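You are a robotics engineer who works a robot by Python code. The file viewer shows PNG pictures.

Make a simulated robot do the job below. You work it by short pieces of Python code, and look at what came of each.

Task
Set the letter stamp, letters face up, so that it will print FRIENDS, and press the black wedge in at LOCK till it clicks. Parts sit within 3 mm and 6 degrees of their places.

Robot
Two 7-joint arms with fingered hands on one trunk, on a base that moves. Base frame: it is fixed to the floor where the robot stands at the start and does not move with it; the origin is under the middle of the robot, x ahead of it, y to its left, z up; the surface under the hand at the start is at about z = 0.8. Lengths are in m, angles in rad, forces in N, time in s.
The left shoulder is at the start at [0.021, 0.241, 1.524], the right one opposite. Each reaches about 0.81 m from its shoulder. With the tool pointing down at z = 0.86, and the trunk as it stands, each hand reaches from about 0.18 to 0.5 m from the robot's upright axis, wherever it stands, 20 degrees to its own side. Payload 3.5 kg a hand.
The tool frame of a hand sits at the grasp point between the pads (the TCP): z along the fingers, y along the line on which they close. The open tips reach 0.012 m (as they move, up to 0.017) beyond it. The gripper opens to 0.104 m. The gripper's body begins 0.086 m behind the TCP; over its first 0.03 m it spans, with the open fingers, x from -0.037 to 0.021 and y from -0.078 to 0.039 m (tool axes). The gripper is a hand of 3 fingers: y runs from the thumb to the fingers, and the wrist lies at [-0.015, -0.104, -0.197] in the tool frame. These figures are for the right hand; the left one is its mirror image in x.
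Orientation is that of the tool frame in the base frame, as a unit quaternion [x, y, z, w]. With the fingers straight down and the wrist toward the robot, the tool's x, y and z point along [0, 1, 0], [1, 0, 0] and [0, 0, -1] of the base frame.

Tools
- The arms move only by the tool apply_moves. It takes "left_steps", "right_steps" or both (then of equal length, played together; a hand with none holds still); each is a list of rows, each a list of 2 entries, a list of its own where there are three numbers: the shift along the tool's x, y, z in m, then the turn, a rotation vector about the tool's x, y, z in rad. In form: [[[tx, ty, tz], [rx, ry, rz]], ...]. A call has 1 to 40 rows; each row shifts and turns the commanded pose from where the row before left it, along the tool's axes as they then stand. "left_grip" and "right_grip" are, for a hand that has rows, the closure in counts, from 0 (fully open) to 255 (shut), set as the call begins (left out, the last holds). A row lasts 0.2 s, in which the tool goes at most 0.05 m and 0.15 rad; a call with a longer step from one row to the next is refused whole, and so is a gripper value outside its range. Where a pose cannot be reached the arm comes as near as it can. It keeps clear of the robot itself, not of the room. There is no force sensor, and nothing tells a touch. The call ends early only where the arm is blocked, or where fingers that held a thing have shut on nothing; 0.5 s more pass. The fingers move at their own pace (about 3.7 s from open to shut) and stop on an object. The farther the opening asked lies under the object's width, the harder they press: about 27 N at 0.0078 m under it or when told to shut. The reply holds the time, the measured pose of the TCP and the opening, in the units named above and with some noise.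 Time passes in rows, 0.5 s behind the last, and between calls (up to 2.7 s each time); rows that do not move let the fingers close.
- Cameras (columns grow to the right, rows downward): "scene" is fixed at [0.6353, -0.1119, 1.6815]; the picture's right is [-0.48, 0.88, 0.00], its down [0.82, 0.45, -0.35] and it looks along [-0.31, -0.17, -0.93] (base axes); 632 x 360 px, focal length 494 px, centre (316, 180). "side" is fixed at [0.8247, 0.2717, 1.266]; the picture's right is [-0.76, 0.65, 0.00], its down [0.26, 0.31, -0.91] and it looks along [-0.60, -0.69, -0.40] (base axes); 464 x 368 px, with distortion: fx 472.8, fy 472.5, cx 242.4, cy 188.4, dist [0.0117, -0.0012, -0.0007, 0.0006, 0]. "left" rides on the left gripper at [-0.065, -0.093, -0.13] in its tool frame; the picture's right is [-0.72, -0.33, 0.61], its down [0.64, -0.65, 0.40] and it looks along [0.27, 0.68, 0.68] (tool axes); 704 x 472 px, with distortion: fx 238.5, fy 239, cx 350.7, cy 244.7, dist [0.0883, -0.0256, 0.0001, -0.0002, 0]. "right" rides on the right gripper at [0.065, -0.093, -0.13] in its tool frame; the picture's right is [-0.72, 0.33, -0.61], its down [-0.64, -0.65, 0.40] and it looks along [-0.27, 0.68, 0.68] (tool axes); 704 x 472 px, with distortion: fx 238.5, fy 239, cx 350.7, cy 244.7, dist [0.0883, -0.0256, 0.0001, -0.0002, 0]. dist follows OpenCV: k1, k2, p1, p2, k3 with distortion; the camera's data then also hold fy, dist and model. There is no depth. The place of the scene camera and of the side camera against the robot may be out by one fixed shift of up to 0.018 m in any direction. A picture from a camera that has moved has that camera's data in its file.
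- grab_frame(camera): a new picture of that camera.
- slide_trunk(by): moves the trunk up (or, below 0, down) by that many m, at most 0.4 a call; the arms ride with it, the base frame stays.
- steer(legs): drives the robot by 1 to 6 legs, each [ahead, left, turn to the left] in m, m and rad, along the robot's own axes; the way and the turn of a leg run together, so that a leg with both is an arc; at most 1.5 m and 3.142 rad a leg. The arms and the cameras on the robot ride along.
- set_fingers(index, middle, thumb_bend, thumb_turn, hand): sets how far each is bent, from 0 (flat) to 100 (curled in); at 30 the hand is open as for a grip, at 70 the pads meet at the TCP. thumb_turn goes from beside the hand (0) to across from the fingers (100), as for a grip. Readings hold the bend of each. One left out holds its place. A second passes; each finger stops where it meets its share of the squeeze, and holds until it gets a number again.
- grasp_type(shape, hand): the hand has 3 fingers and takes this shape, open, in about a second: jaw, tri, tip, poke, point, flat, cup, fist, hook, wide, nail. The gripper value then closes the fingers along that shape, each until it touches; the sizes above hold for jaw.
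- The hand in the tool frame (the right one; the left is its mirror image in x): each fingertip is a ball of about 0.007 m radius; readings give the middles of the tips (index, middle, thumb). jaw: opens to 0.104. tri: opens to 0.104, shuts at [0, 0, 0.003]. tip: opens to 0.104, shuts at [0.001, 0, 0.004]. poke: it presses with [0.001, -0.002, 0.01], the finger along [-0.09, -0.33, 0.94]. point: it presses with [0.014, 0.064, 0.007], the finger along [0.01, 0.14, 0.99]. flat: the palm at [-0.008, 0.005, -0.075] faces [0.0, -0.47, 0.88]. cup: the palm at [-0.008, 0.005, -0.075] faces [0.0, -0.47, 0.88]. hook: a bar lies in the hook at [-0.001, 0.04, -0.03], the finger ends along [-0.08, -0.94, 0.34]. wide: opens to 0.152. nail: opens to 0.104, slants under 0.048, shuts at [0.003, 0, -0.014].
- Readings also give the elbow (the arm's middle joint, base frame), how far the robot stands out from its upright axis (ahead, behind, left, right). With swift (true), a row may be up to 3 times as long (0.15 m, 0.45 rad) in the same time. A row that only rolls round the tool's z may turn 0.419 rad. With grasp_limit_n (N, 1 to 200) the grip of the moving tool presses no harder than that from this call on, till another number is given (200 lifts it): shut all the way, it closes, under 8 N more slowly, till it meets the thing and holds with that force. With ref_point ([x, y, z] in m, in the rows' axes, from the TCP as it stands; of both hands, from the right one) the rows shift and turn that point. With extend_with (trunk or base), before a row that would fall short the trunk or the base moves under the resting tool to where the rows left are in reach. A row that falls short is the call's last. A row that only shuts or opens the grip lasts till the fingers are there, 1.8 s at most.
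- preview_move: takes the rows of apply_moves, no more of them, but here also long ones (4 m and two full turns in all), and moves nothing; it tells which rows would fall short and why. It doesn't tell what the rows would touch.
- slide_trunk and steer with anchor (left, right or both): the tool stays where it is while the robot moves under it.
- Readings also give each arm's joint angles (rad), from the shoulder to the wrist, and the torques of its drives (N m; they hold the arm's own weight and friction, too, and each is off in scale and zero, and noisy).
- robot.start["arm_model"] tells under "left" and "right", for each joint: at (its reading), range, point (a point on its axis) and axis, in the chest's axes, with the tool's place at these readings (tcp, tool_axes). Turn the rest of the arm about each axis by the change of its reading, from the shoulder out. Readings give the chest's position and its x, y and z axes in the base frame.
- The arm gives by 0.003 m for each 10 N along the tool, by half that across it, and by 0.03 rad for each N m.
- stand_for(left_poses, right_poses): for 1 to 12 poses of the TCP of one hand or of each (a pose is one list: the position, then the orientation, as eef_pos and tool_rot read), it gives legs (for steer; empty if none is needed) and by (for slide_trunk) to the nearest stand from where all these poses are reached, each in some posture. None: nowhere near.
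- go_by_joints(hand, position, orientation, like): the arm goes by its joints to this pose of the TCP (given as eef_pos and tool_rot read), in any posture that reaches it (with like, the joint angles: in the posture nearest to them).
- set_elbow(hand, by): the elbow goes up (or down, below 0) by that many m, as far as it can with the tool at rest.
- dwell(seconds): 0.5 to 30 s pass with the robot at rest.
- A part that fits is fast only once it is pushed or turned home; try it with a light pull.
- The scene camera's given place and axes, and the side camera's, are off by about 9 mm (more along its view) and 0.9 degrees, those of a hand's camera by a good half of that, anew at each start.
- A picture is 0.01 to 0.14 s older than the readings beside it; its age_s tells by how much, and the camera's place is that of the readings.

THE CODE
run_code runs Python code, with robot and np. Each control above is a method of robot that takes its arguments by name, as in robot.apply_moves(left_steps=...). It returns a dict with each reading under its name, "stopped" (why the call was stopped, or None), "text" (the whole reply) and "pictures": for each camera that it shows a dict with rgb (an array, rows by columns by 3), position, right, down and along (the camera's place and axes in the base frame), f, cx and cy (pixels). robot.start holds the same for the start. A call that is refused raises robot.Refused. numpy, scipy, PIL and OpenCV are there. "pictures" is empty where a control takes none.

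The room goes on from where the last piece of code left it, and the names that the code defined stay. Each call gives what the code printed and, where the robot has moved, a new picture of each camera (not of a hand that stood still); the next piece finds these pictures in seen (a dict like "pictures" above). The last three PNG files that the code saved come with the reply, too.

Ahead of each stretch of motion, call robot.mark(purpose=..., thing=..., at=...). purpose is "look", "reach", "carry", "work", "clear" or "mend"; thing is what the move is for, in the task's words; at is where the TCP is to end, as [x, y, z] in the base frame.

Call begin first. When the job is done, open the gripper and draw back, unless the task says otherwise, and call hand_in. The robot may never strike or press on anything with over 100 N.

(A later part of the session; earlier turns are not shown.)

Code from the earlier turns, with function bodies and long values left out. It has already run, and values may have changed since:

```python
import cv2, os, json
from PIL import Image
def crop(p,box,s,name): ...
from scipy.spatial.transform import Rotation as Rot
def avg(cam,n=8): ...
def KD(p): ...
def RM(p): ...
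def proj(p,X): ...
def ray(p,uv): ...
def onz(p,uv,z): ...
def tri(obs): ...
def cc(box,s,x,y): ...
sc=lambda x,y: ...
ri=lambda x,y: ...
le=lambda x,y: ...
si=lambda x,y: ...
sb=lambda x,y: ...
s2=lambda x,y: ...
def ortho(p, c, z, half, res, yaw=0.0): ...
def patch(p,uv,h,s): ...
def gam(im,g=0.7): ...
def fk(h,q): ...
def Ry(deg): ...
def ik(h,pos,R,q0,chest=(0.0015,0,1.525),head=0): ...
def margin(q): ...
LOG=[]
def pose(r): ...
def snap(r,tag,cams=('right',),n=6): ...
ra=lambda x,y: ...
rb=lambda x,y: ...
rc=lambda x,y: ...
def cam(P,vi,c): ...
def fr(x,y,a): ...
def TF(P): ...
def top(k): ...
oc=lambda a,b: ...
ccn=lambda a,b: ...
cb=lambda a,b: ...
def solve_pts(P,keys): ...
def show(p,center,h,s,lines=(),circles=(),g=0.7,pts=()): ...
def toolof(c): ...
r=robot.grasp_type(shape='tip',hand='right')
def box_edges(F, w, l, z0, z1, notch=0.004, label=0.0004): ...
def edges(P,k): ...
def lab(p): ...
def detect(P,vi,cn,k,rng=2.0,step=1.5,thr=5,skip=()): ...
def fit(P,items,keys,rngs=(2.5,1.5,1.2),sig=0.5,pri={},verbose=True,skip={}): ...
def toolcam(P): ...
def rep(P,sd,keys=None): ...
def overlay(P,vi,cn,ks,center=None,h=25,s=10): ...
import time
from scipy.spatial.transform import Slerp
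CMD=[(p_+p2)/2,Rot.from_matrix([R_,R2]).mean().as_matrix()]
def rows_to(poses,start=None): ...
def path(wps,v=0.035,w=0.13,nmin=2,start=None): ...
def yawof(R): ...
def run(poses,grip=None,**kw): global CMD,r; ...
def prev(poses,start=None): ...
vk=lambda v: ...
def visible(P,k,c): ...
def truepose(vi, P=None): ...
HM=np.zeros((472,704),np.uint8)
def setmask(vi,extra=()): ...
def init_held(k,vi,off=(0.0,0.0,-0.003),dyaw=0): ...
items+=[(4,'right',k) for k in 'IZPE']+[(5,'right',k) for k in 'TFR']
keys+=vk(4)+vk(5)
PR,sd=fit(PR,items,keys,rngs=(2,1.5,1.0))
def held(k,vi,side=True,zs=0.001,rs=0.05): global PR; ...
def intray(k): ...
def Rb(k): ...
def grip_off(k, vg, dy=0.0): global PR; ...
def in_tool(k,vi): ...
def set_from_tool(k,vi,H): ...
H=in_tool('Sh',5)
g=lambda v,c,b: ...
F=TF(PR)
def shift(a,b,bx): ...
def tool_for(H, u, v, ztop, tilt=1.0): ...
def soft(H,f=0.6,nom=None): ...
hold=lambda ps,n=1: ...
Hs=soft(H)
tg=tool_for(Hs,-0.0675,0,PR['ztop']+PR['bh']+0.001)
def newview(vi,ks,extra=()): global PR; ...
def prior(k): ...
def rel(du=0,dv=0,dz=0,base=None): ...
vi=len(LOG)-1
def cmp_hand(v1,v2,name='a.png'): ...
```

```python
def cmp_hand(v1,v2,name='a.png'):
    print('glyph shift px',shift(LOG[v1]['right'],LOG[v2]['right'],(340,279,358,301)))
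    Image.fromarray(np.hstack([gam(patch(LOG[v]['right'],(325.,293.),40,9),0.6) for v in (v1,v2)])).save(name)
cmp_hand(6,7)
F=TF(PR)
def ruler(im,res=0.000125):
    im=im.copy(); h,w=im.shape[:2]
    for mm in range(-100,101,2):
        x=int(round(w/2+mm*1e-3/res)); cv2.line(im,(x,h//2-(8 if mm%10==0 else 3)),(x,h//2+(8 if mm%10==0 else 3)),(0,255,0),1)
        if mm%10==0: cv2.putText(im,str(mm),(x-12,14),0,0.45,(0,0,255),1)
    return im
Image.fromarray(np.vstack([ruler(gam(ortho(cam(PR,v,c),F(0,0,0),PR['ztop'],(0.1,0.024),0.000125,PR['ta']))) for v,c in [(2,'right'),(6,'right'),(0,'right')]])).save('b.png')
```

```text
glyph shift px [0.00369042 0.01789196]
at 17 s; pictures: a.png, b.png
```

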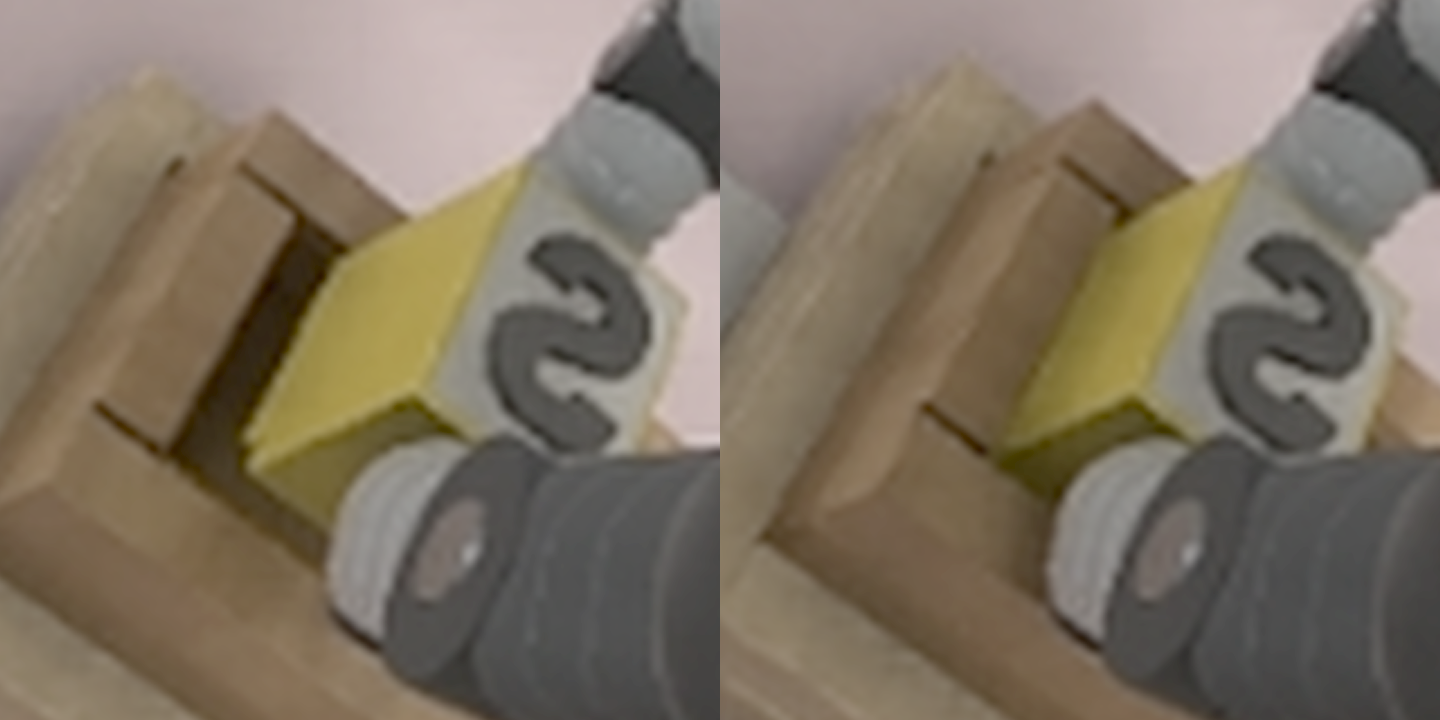

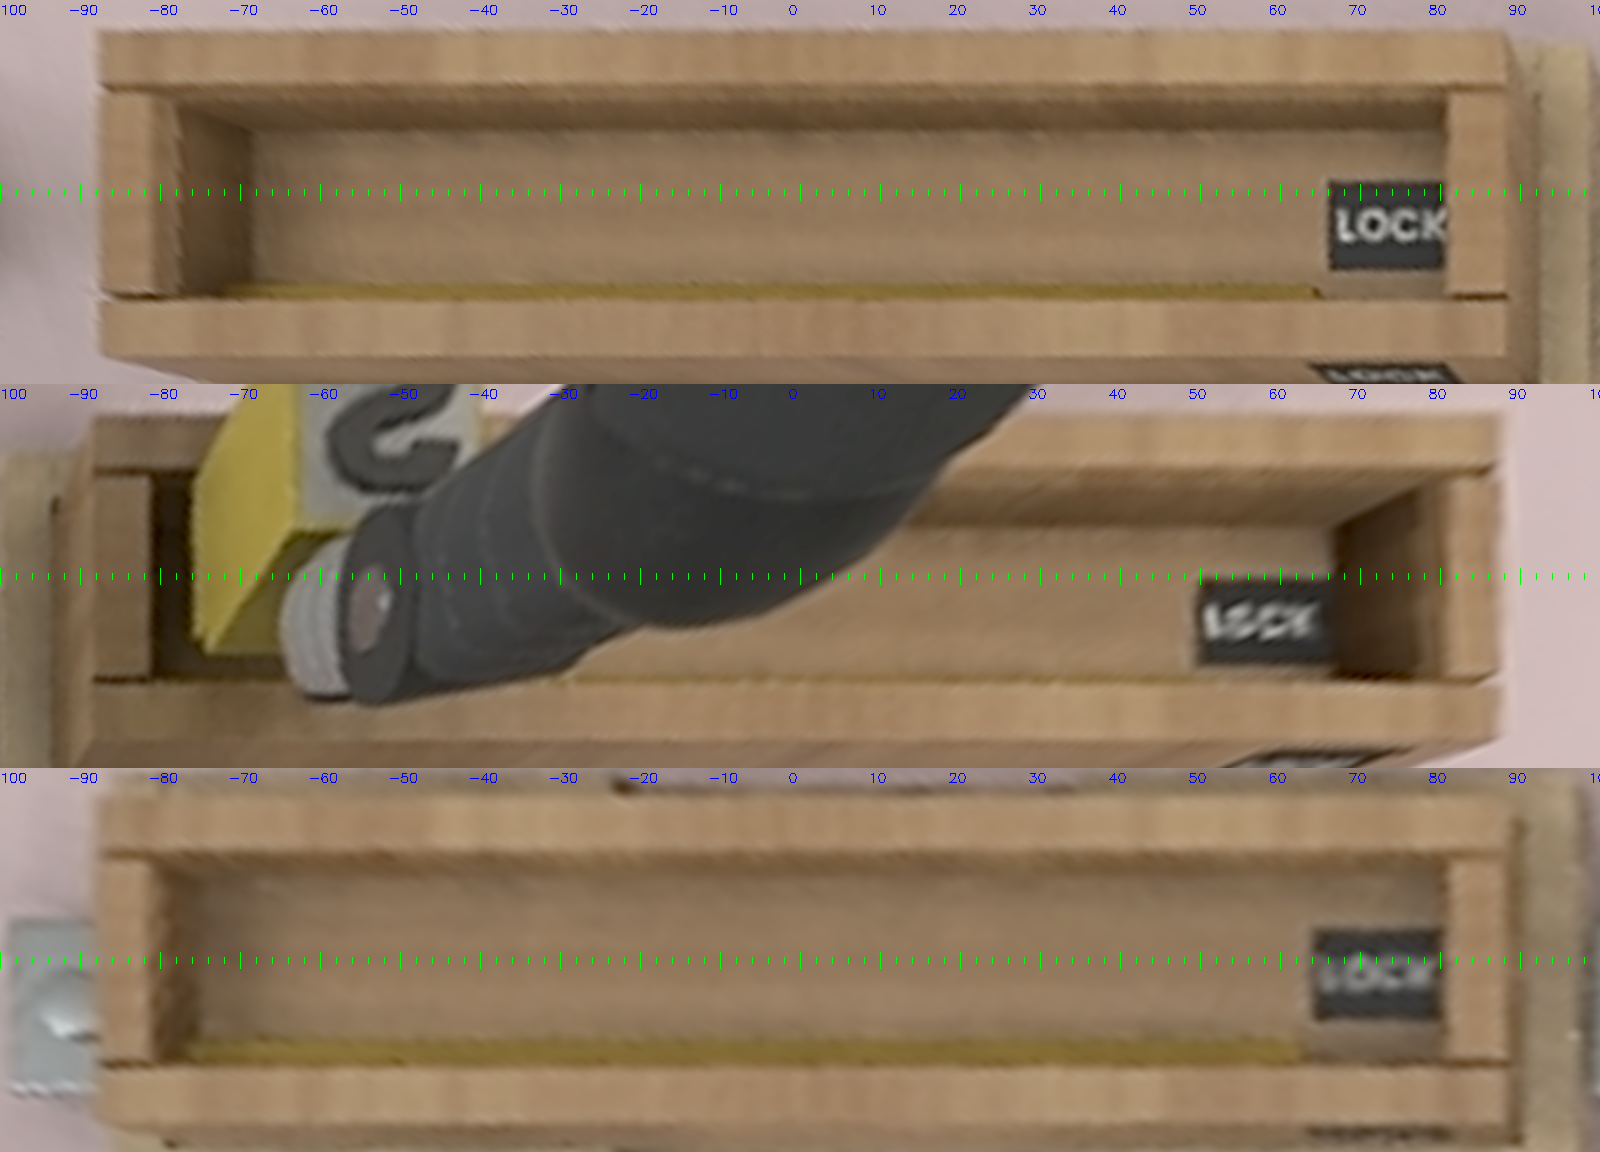

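```python
OPEN=163
def release(name):
    robot.mark(purpose='clear',thing=name,at=list(rel(dz=28)[0])); run([tuple(CMD)],grip=OPEN)
release('letter S')
tg=np.array([PR['Dx'],PR['Dy'],0.85]); a=np.degrees(PR['Da'])
ps=hold(path([rel(dz=14),rel(2,0,28),((0.415,-0.31,0.886),Ry(-40)),(tg+[-0.003,0.008,0.018],Ry(a+2)),(tg,Ry(a))],v=0.03))
robot.mark(purpose='reach',thing='letter D',at=[PR['Dx'],PR['Dy'],0.826])
run(ps); d=snap(r,'hoverD',('right','side','scene')); vi=len(LOG)-1
```

```text
t 18.8 stopped None pos [ 0.4275 -0.2186  0.8523] err mm [-0.5 -1.2  0.3] rot err deg [ 0.22  0.04 -0.24] w 0.0364 tips [[-0.0004, 0.0249, 0.0037], [-0.0089, -0.0045, -0.0477], [-0.0001, -0.0255, 0.0034]] q [-0.323, 0.342, -0.223, 2.225, -0.319, -1.443, 1.038]
t 21.2 stopped None pos [ 0.44   -0.4006  0.8478] err mm [ 0.1  0.8 -2.2] rot err deg [-0.08 -0.14  0.2 ] w 0.0368 tips [[-0.0004, 0.0249, 0.0037], [-0.0092, -0.0025, -0.0468], [-0.0001, -0.0255, 0.0034]] q [-0.389, 0.374, 0.243, 2.084, -0.169, -1.457, 1.232]
at 21 s; pictures: scene, right, side
```

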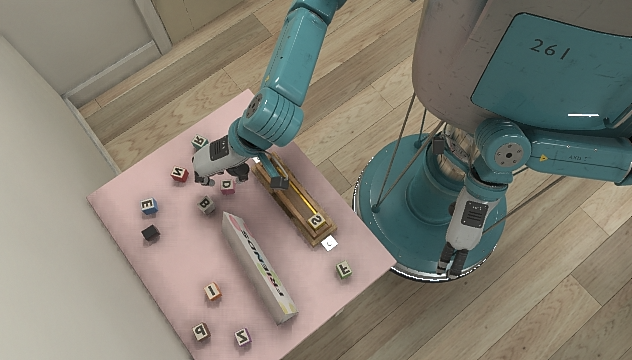

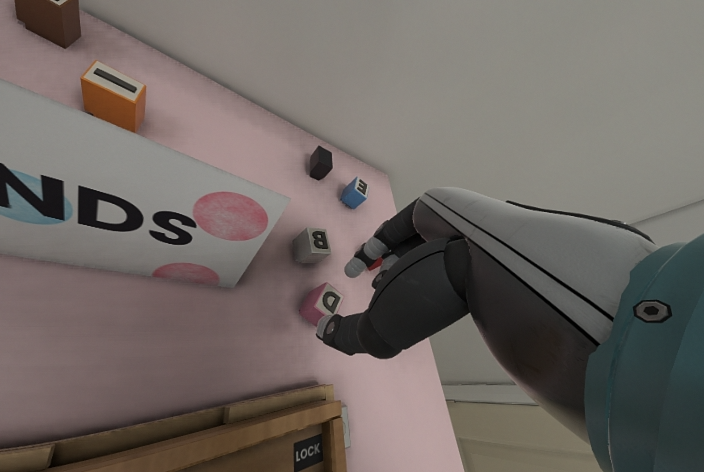

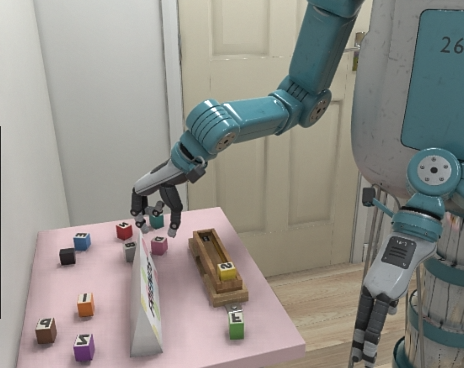

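```python
HO=np.zeros((472,704),np.uint8)
cv2.fillPoly(HO,[np.array([(314,328),(317,317),(326,311),(345,312),(364,310),(372,282),(378,262),(358,279),(343,273),(345,260),(378,228),(388,208),(414,194),(428,184),(470,184),(704,220),(704,472),(570,472),(500,395),(465,320),(420,345),(392,362),(370,360),(345,357),(320,347)])],1)
def hoverfit(vi,ks,full=True):
    global PR,items,keys
    LOG[vi]['mask_right']=HO
    it=[(vi,'right',k) for k in ks]; PR,sd=fit(PR,it,vk(vi),rngs=(4,2.5,1.5),verbose=False)
    items+=it; keys+=vk(vi)
    if full:
        PR,sd=fit(PR,items,keys,rngs=(1.5,1.0)); rep(PR,sd,['right%d'%i for i in range(6)]+[ks[0]+a for a in 'xya']+'zt tx ty ta ztop zf ww wl wh'.split()+vk(vi))
    p,R=truepose(vi); cm=LOG[vi]['r']['cmd']; e=p-cm[0]; print('fit-cmd',(e*1e3).round(1),np.degrees(Rot.from_matrix(R@cm[1].T).as_rotvec()).round(2)); return e
t0=time.time(); e=hoverfit(vi,'DBEW'); print(time.time()-t0)
Image.fromarray(np.hstack([overlay(PR,vi,'right','DB',None,50,7),overlay(PR,vi,'right','W',None,25,14)])).save('a.png')
```

```text
n 4703 rms 0.45
right0=1.65(0.34), right1=0.04(0.42), right2=-3.06(1.24), right3=-6.75(1.70), right4=-5.91(1.33), right5=2.99(1.77), Dx=440.23(0.74), Dy=-401.42(0.67), Da=-56.71(0.47), zt=800.65(0.91), tx=399.85(0.80), ty=-283.85(0.72), ta=-22.94(0.13), ztop=838.11(0.89), zf=826.86(0.90), ww=17.22(0.27), wl=24.24(0.40), wh=25.35(0.54), v8right0=0.28(0.57), v8right1=-0.51(0.55), v8right2=0.53(0.47), v8right3=0.35(1.56), v8right4=2.34(1.57), v8right5=1.47(1.51)
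fit-cmd [ 0.9  0.1 -2. ] [ 0.09 -0.22  0.17]
13.4085054397583
at 21 s; pictures: a.png
```

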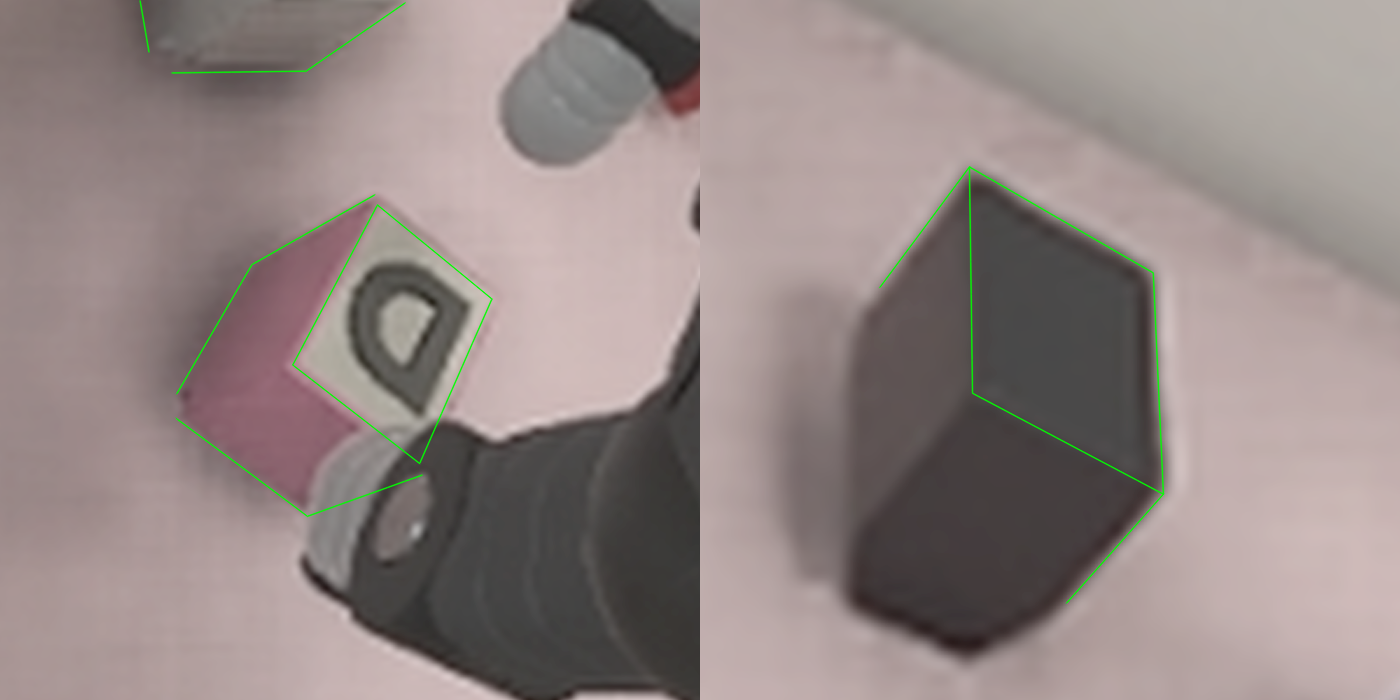

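```python
def grasp(k,e,R=None,depth=0.0033,name=None):
    global vi,H
    R=Ry(np.degrees(PR[k+'a'])) if R is None else R
    top=np.array([PR[k+'x'],PR[k+'y'],PR['zt']+PR['wh' if k=='W' else 'bh']])
    tg=top-[0,0,depth+0.0035]-R@np.array([0.0008,0,0.0035])-e
    robot.mark(purpose='reach',thing=name or 'letter '+k,at=list(tg))
    run(path([(tg,R)],v=0.015)); run([tuple(CMD)],grip=255,grasp_limit_n=10)
    snap(r,'grip'+k,('right','side')); vi=len(LOG)-1
def after_grasp(k,ks):
    global H
    newview(vi,ks); H=grip_off(k+'h',vi); soft(H)
    Image.fromarray(np.hstack([overlay(PR,vi,'right',[k+'h'],None,35,10),overlay(PR,vi,'side',[k+'h'],None,25,14)])).save('a.png')
grasp('D',e); after_grasp('D','BEW')
```

```text
t 22.2 stopped None pos [ 0.4403 -0.4017  0.8258] err mm [ 1.6  0.3 -1.5] rot err deg [ 0.03 -0.11 -0.04] w 0.0368 tips [[-0.0004, 0.0249, 0.0037], [-0.0092, -0.0025, -0.0468], [-0.0001, -0.0255, 0.0034]] q [-0.384, 0.353, 0.223, 2.012, -0.199, -1.393, 1.257]
t 23.7 stopped None pos [ 0.4403 -0.4017  0.8259] err mm [ 1.6  0.3 -1.4] rot err deg [-0.11 -0.03 -0.04] w 0.0181 tips [[-0.0002, 0.0146, 0.0036], [-0.0085, -0.0035, -0.0517], [0.0002, -0.0198, 0.0035]] q [-0.384, 0.353, 0.225, 2.012, -0.199, -1.393, 1.255]
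v9right0=0.15(0.29), v9right1=-0.76(0.29), v9right2=0.73(0.41), v9right3=1.29(1.33), v9right4=2.28(1.39), v9right5=0.16(1.25)
fit-cmd [ 0.2  0.6 -0.9]
Dhx=439.10(0.13), Dhy=-400.68(0.19), Dhz=828.65(0.10), Dha=-56.02(0.70), Dhrx=-1.22(0.88), Dhry=0.81(0.39)
Dh top uvz [ 92.3  81.7 828.7] bottom [ 91.6  81.4 800.7] dyaw -33.1
in tool [ 0.58 -0.5  -2.24]
in-hand rot [ 1.2  0.7 -0.8]
at 24 s; pictures: scene, right, side, a.png
```

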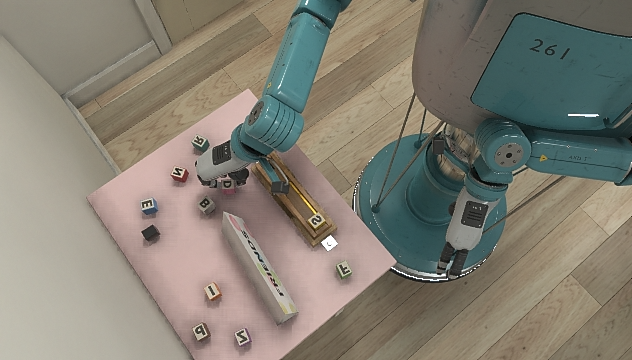

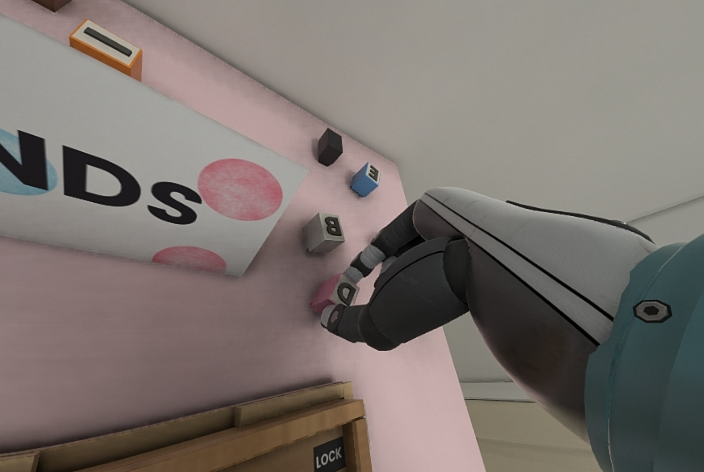

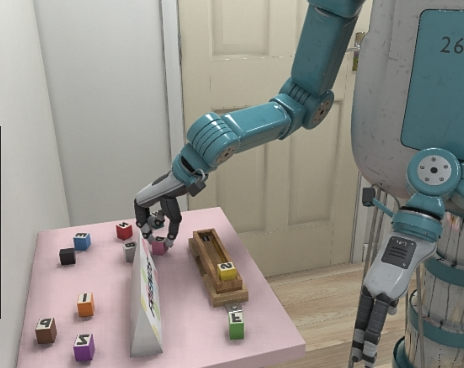

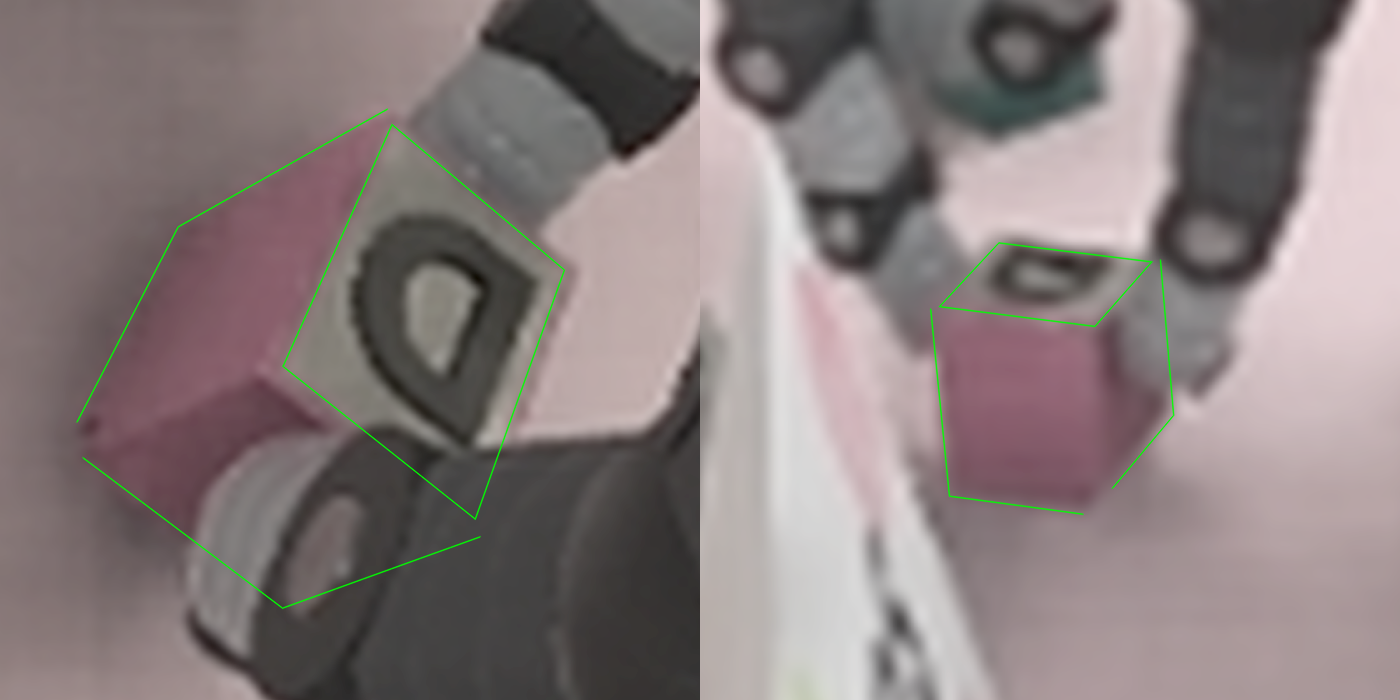

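```python
ET=np.array([-0.0008,-0.0017,-0.0009])
NOM=Ry(90).T
tg=tool_for((H[0]+[0,-0.001,0],NOM),-0.046,0,PR['ztop']+PR['bh']+0.003); tg=(tg[0]-ET,tg[1])
ps=hold(path([rel(dz=25),((0.425,-0.36,0.875),Ry(-45)),rel(25,1,10,tg),tg],v=0.03),2)
robot.mark(purpose='carry',thing='letter D',at=list(TF(PR)(-0.05,0,0.852)))
run(ps); snap(r,'rimD',('right','side','scene')); vi=len(LOG)-1
def place_static(k,u): 
    X=TF(PR)(u*1e-3,0,PR['zf']+PR['bh']); PR.update({k+'x':X[0],k+'y':X[1],k+'z':X[2],k+'a':PR['ta'],k+'rx':0.,k+'ry':0.})
place_static('Sh',-70.1); PLACED=['Sh']
def at_rim(k,ks,zs=0.001):
    global H
    set_from_tool(k,vi,H); newview(vi,ks,PLACED+[k]); set_from_tool(k,vi,H); intray(k); held(k,vi,True,zs=zs); H=in_tool(k,vi); soft(H)
    Image.fromarray(np.hstack([overlay(PR,vi,'right',[k,'T'],None,50,7),overlay(PR,vi,'side',[k]+PLACED[-1:],None,25,14)])).save('a.png')
at_rim('Dh','TFR'); cmp_hand(vi-1,vi,'b.png')
```

```text
t 25.9 stopped None pos [ 0.419  -0.2432  0.8668] err mm [-0.7 -2.3 -1. ] rot err deg [-0.13  0.19 -0.07] w 0.0181 tips [[-0.0002, 0.0146, 0.0036], [-0.0079, -0.0024, -0.058], [0.0002, -0.0198, 0.0035]] q [-0.41, 0.384, -0.145, 2.304, -0.278, -1.414, 1.019]
v10right0=0.63(0.20), v10right1=-0.75(0.24), v10right2=-0.52(0.11), v10right3=0.64(1.08), v10right4=1.41(0.83), v10right5=-0.55(0.48)
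fit-cmd [-0.7 -2.6 -1.6]
Dh top uvz [-45.2   1.5 868.4] bottom [-45.5   0.9 840.4] dyaw 0.6
Dhx=417.97(0.29), Dhy=-241.82(0.26), Dhz=870.19(0.34), Dha=-23.25(0.75), Dhrx=-1.51(1.13), Dhry=1.10(0.33)
Dh top uvz [-4.580e+01  3.000e-01  8.702e+02] bottom [-4.630e+01 -4.000e-01  8.422e+02] dyaw -0.3
in tool [ 1.14 -1.69 -4.06]
in-hand rot [1.4 1.3 0.1]
glyph shift px [-0.03930305  0.05688743]
at 26 s; pictures: scene, right, side, a.png, b.png
```

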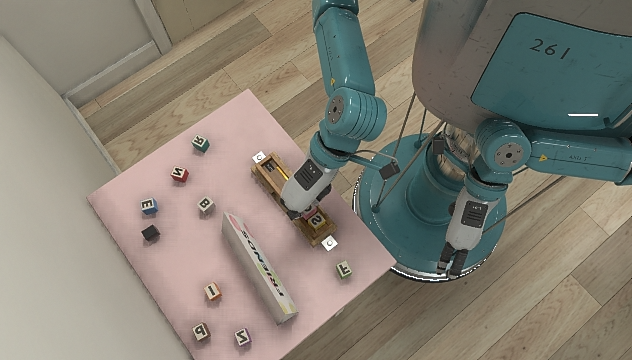

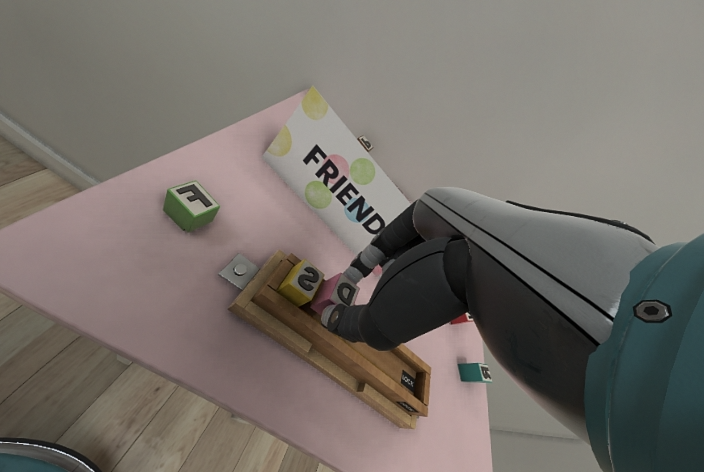

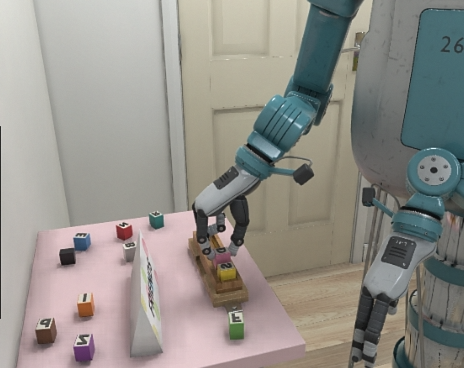

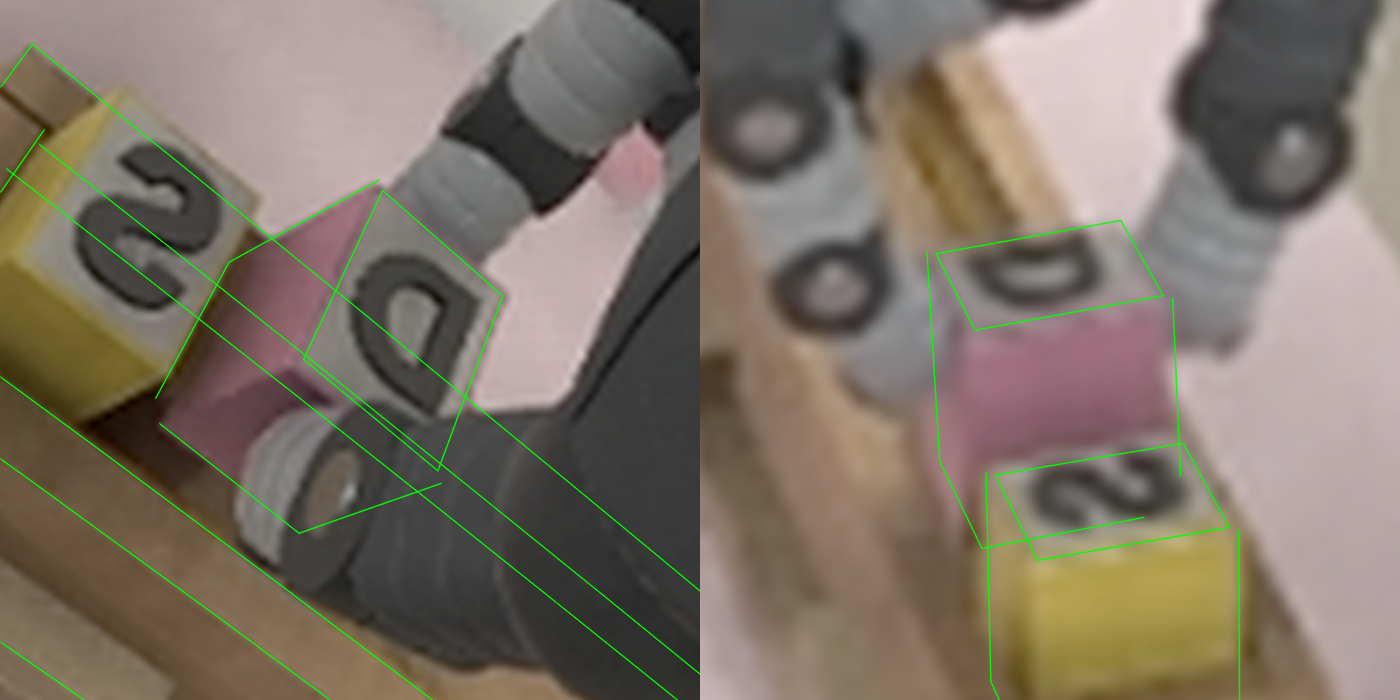

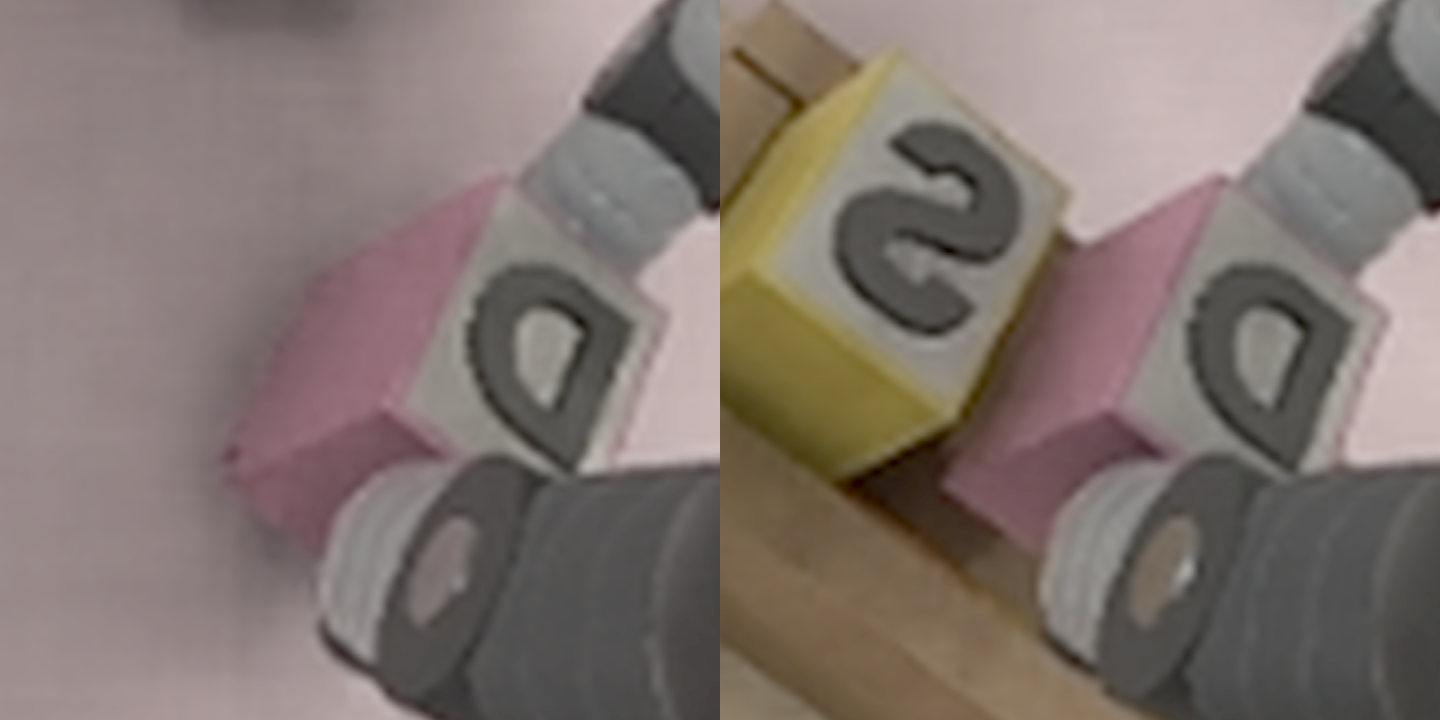

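```python
SK=('bL','bR','bN','bH','vLN','vRN','vLH','vRH')
def fit_top(k,vi,side=False,z=None):
    global PR
    m=LOG[vi].get('mask_right'); LOG[vi]['mask_right']=HM
    if z is not None: PR[k+'z']=z
    PR,sd=fit(PR,[(vi,'right',k)],[k+a for a in 'xya'],rngs=(2.5,1.5,1.0),skip={k:SK},verbose=False); intray(k); LOG[vi]['mask_right']=m
fit_top('Sh',vi)
def insert(du,dv,dz,R=None):
    b=(CMD[0],CMD[1] if R is None else R); f=lambda a,c,z:rel(a,c,z,b)
    run(hold([f(0,dv,min(-0.5,dz+12)),f(du*.1,dv,dz+7),f(du*.3,dv,dz+2.7),f(du*.7,dv,dz+.8),f(du,dv,dz+.5),f(du,dv,dz)]))
def inside(k,ks):
    global vi
    snap(r,'in'+k,('right','side')); vi=len(LOG)-1
    set_from_tool(k,vi,H); newview(vi,ks,PLACED+[k]); set_from_tool(k,vi,H); intray(k); PR[k+'rx']=PR[k+'ry']=0.
    for j in PLACED[-2:]+[k]: fit_top(j,vi,z=PR['zf']+PR['bh'])
    print(LOG[vi-1]['r']['right_joint torques'],r['right_joint torques']); cmp_hand(vi-1,vi,'b.png')
    Image.fromarray(np.hstack([overlay(PR,vi,'right',[k]+PLACED[-1:],None,50,7),overlay(PR,vi,'side',[k]+PLACED[-1:],None,25,14)])).save('a.png')
insert(-4.2,-0.7,-14.1); inside('Dh','TFR')
```

```text
Sh top uvz [-6.990e+01 -8.000e-01  8.549e+02] bottom [-6.990e+01 -8.000e-01  8.269e+02] dyaw 0.4
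t 27.4 stopped None pos [ 0.4225 -0.2388  0.8522] err mm [ 1.8 -2.  -1.5] rot err deg [ 0.03  0.16 -0.07] w 0.0181 tips [[-0.0002, 0.0146, 0.0036], [-0.0079, -0.0024, -0.058], [0.0002, -0.0198, 0.0035]] q [-0.401, 0.365, -0.164, 2.255, -0.304, -1.377, 1.033]
v11right0=1.67(0.20), v11right1=0.19(0.23), v11right2=-1.14(0.11), v11right3=0.58(1.09), v11right4=2.54(0.92), v11right5=0.06(0.45)
fit-cmd [-0.5 -1.6 -0.7]
Dh top uvz [-5.10e+01 -6.00e-01  8.57e+02] bottom [-51.6  -1.4 829. ] dyaw -0.3
Sh top uvz [-7.040e+01 -8.000e-01  8.549e+02] bottom [-7.040e+01 -8.000e-01  8.269e+02] dyaw 0.6
Dh top uvz [-5.040e+01 -1.000e-01  8.549e+02] bottom [-5.040e+01 -1.000e-01  8.269e+02] dyaw -0.1
[0.07, 2.53, 1.95, 4.9, -0.29, 0.42, 0.08] [0.2, 2.35, 1.65, 4.64, -0.27, 0.47, 0.1]
glyph shift px [-0.0766242  -0.06931697]
at 27 s; pictures: scene, right, side, b.png, a.png
```

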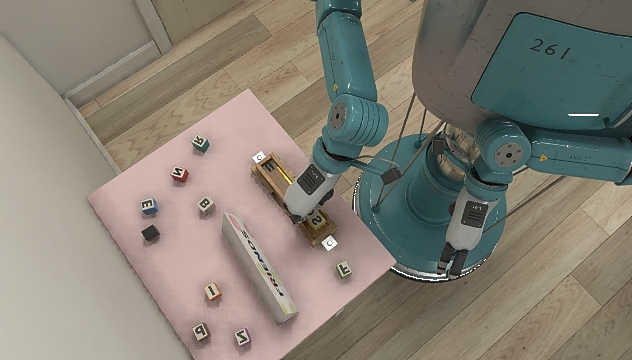

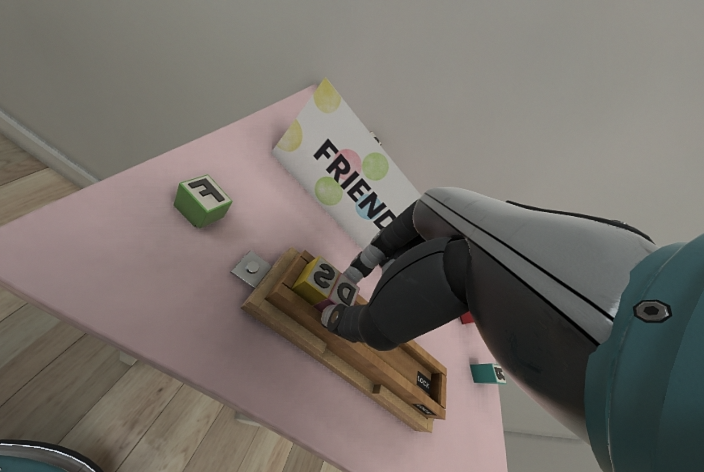

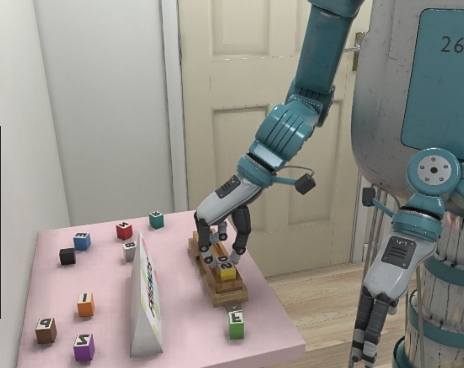

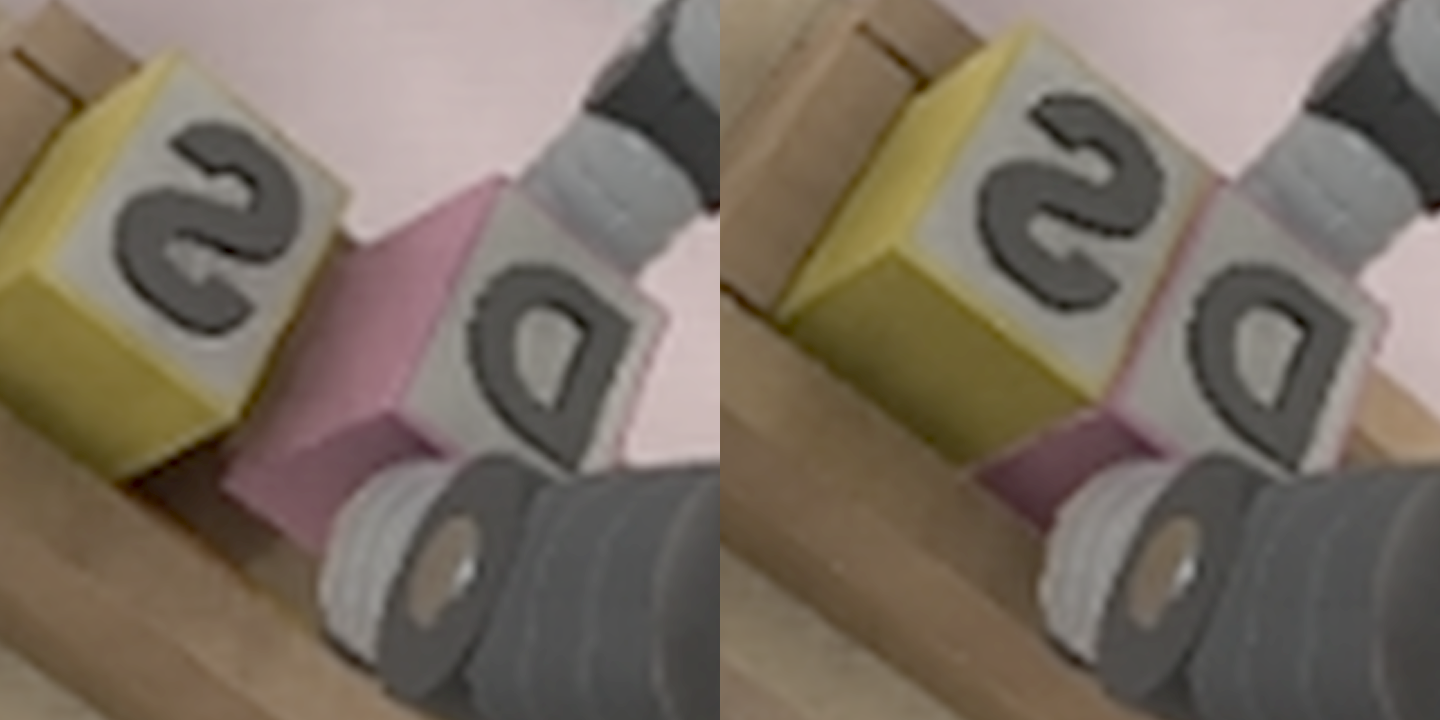

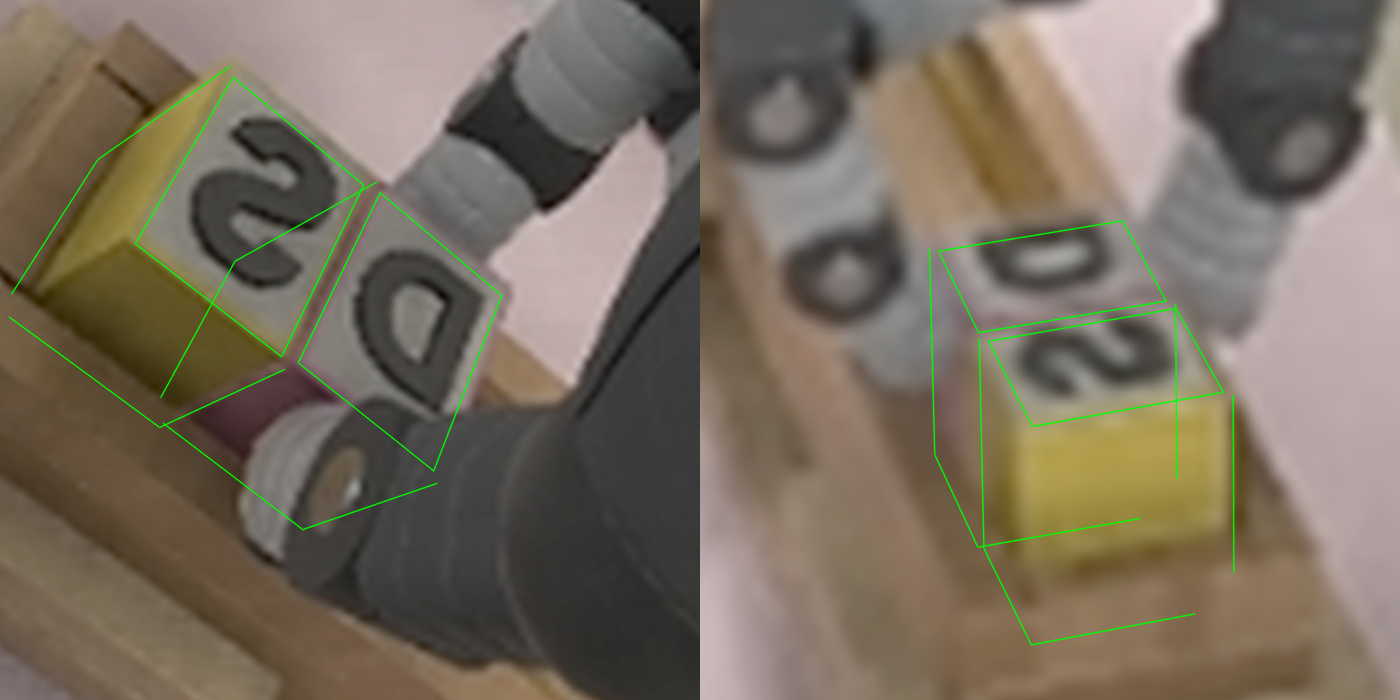

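```python
def goto_block(k,via,name=None,R=None,zh=0.85):
    global vi
    tg=np.array([PR[k+'x'],PR[k+'y'],zh]); a=np.degrees(PR[k+'a']); R=Ry(a) if R is None else R
    dr=np.array(via[-1][0])-tg; dr[2]=0; dr*=0.008/np.linalg.norm(dr)
    Rn=Slerp([0,1],Rot.from_matrix([via[-1][1],R]))(0.9).as_matrix()
    ps=hold(path([rel(dz=14),rel(2,0,28)]+via+[(tg+dr+[0,0,0.018],Rn),(tg,R)],v=0.03))
    t=robot.preview_move(right_steps=rows_to(ps))['text']; print(t)
    if not t.startswith('every row'): return
    robot.mark(purpose='reach',thing=name or 'letter '+k,at=[tg[0],tg[1],0.826])
    run(ps); snap(r,'hover'+k,('right','side','scene')); vi=len(LOG)-1
release('letter D'); PLACED.append('Dh')
goto_block('N',[((0.42,-0.36,0.888),Ry(-50))])
```

```text
t 29.0 stopped None pos [ 0.4225 -0.2389  0.8522] err mm [ 1.8 -2.1 -1.5] rot err deg [ 0.03  0.16 -0.07] w 0.0367 tips [[-0.0002, 0.0262, 0.0037], [-0.0084, -0.0046, -0.0483], [-0.0001, -0.0271, 0.0033]] q [-0.401, 0.365, -0.164, 2.255, -0.304, -1.377, 1.033]
every row is in reach
right fingertips at the last pose, as now bent (base frame): [[0.469, -0.521, 0.845], [0.453, -0.494, 0.897], [0.457, -0.469, 0.846]]
t 32.0 stopped None pos [ 0.4649 -0.4968  0.8488] err mm [ 2.4 -2.6 -1.2] rot err deg [0.21 0.14 0.13] w 0.0367 tips [[-0.0002, 0.0262, 0.0037], [-0.0084, -0.0046, -0.0483], [-0.0001, -0.0271, 0.0033]] q [-0.204, 0.405, 0.435, 1.817, -0.14, -1.532, 1.283]
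at 32 s; pictures: scene, right, side
```

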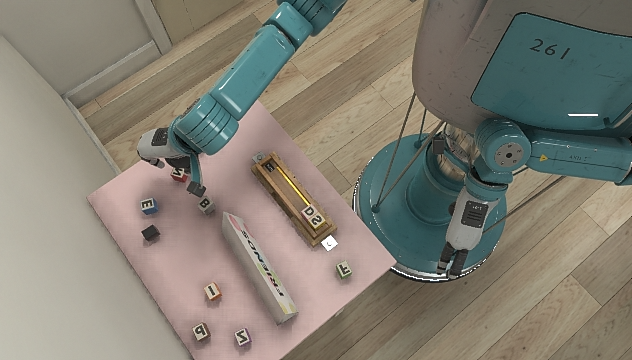

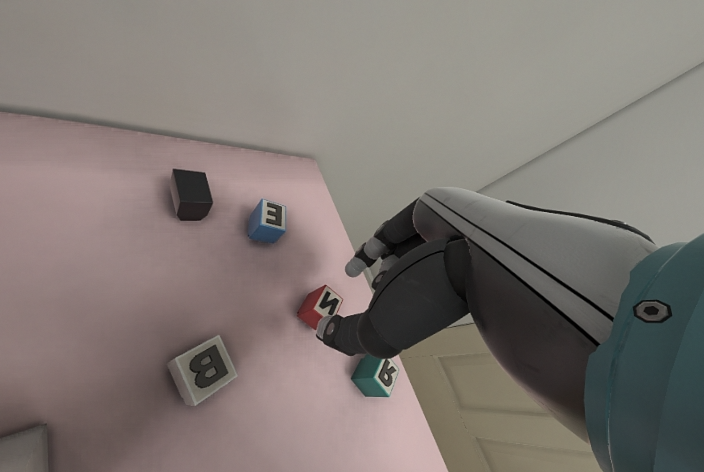

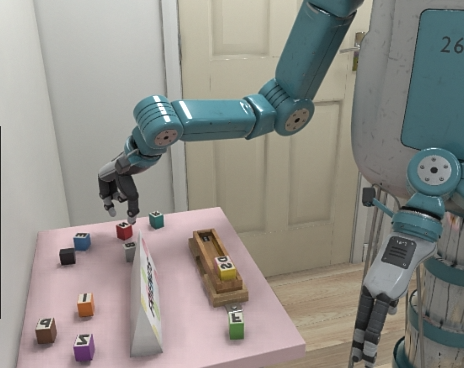

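```python
e=hoverfit(vi,'NBEWR')
c=cam(PR,vi,'right')
Image.fromarray(np.vstack([np.hstack([overlay(PR,vi,'right','N',None,35,10),overlay(PR,vi,'right','W',None,35,10)]),np.hstack([gam(patch(c,(318.,306.),35,10),0.55),gam(patch(c,(191.,195.),35,10),0.5)])])).save('a.png')
```

```text
n 5053 rms 0.44
right0=1.55(0.32), right1=-0.12(0.40), right2=-3.59(0.92), right3=-6.29(1.63), right4=-6.13(1.27), right5=2.66(1.69), Nx=462.01(0.52), Ny=-493.66(0.58), Na=-77.58(0.52), zt=801.11(0.75), tx=399.52(0.64), ty=-283.40(0.59), ta=-22.98(0.13), ztop=838.51(0.72), zf=827.26(0.73), ww=17.48(0.11), wl=24.08(0.15), wh=25.25(0.39), v12right0=0.19(0.54), v12right1=-1.07(0.52), v12right2=0.14(0.46), v12right3=-1.34(1.44), v12right4=0.52(1.52), v12right5=-0.07(1.23)
fit-cmd [ 1.  -1.9 -1.2] [0.2  0.03 0.08]
at 32 s; pictures: a.png
```

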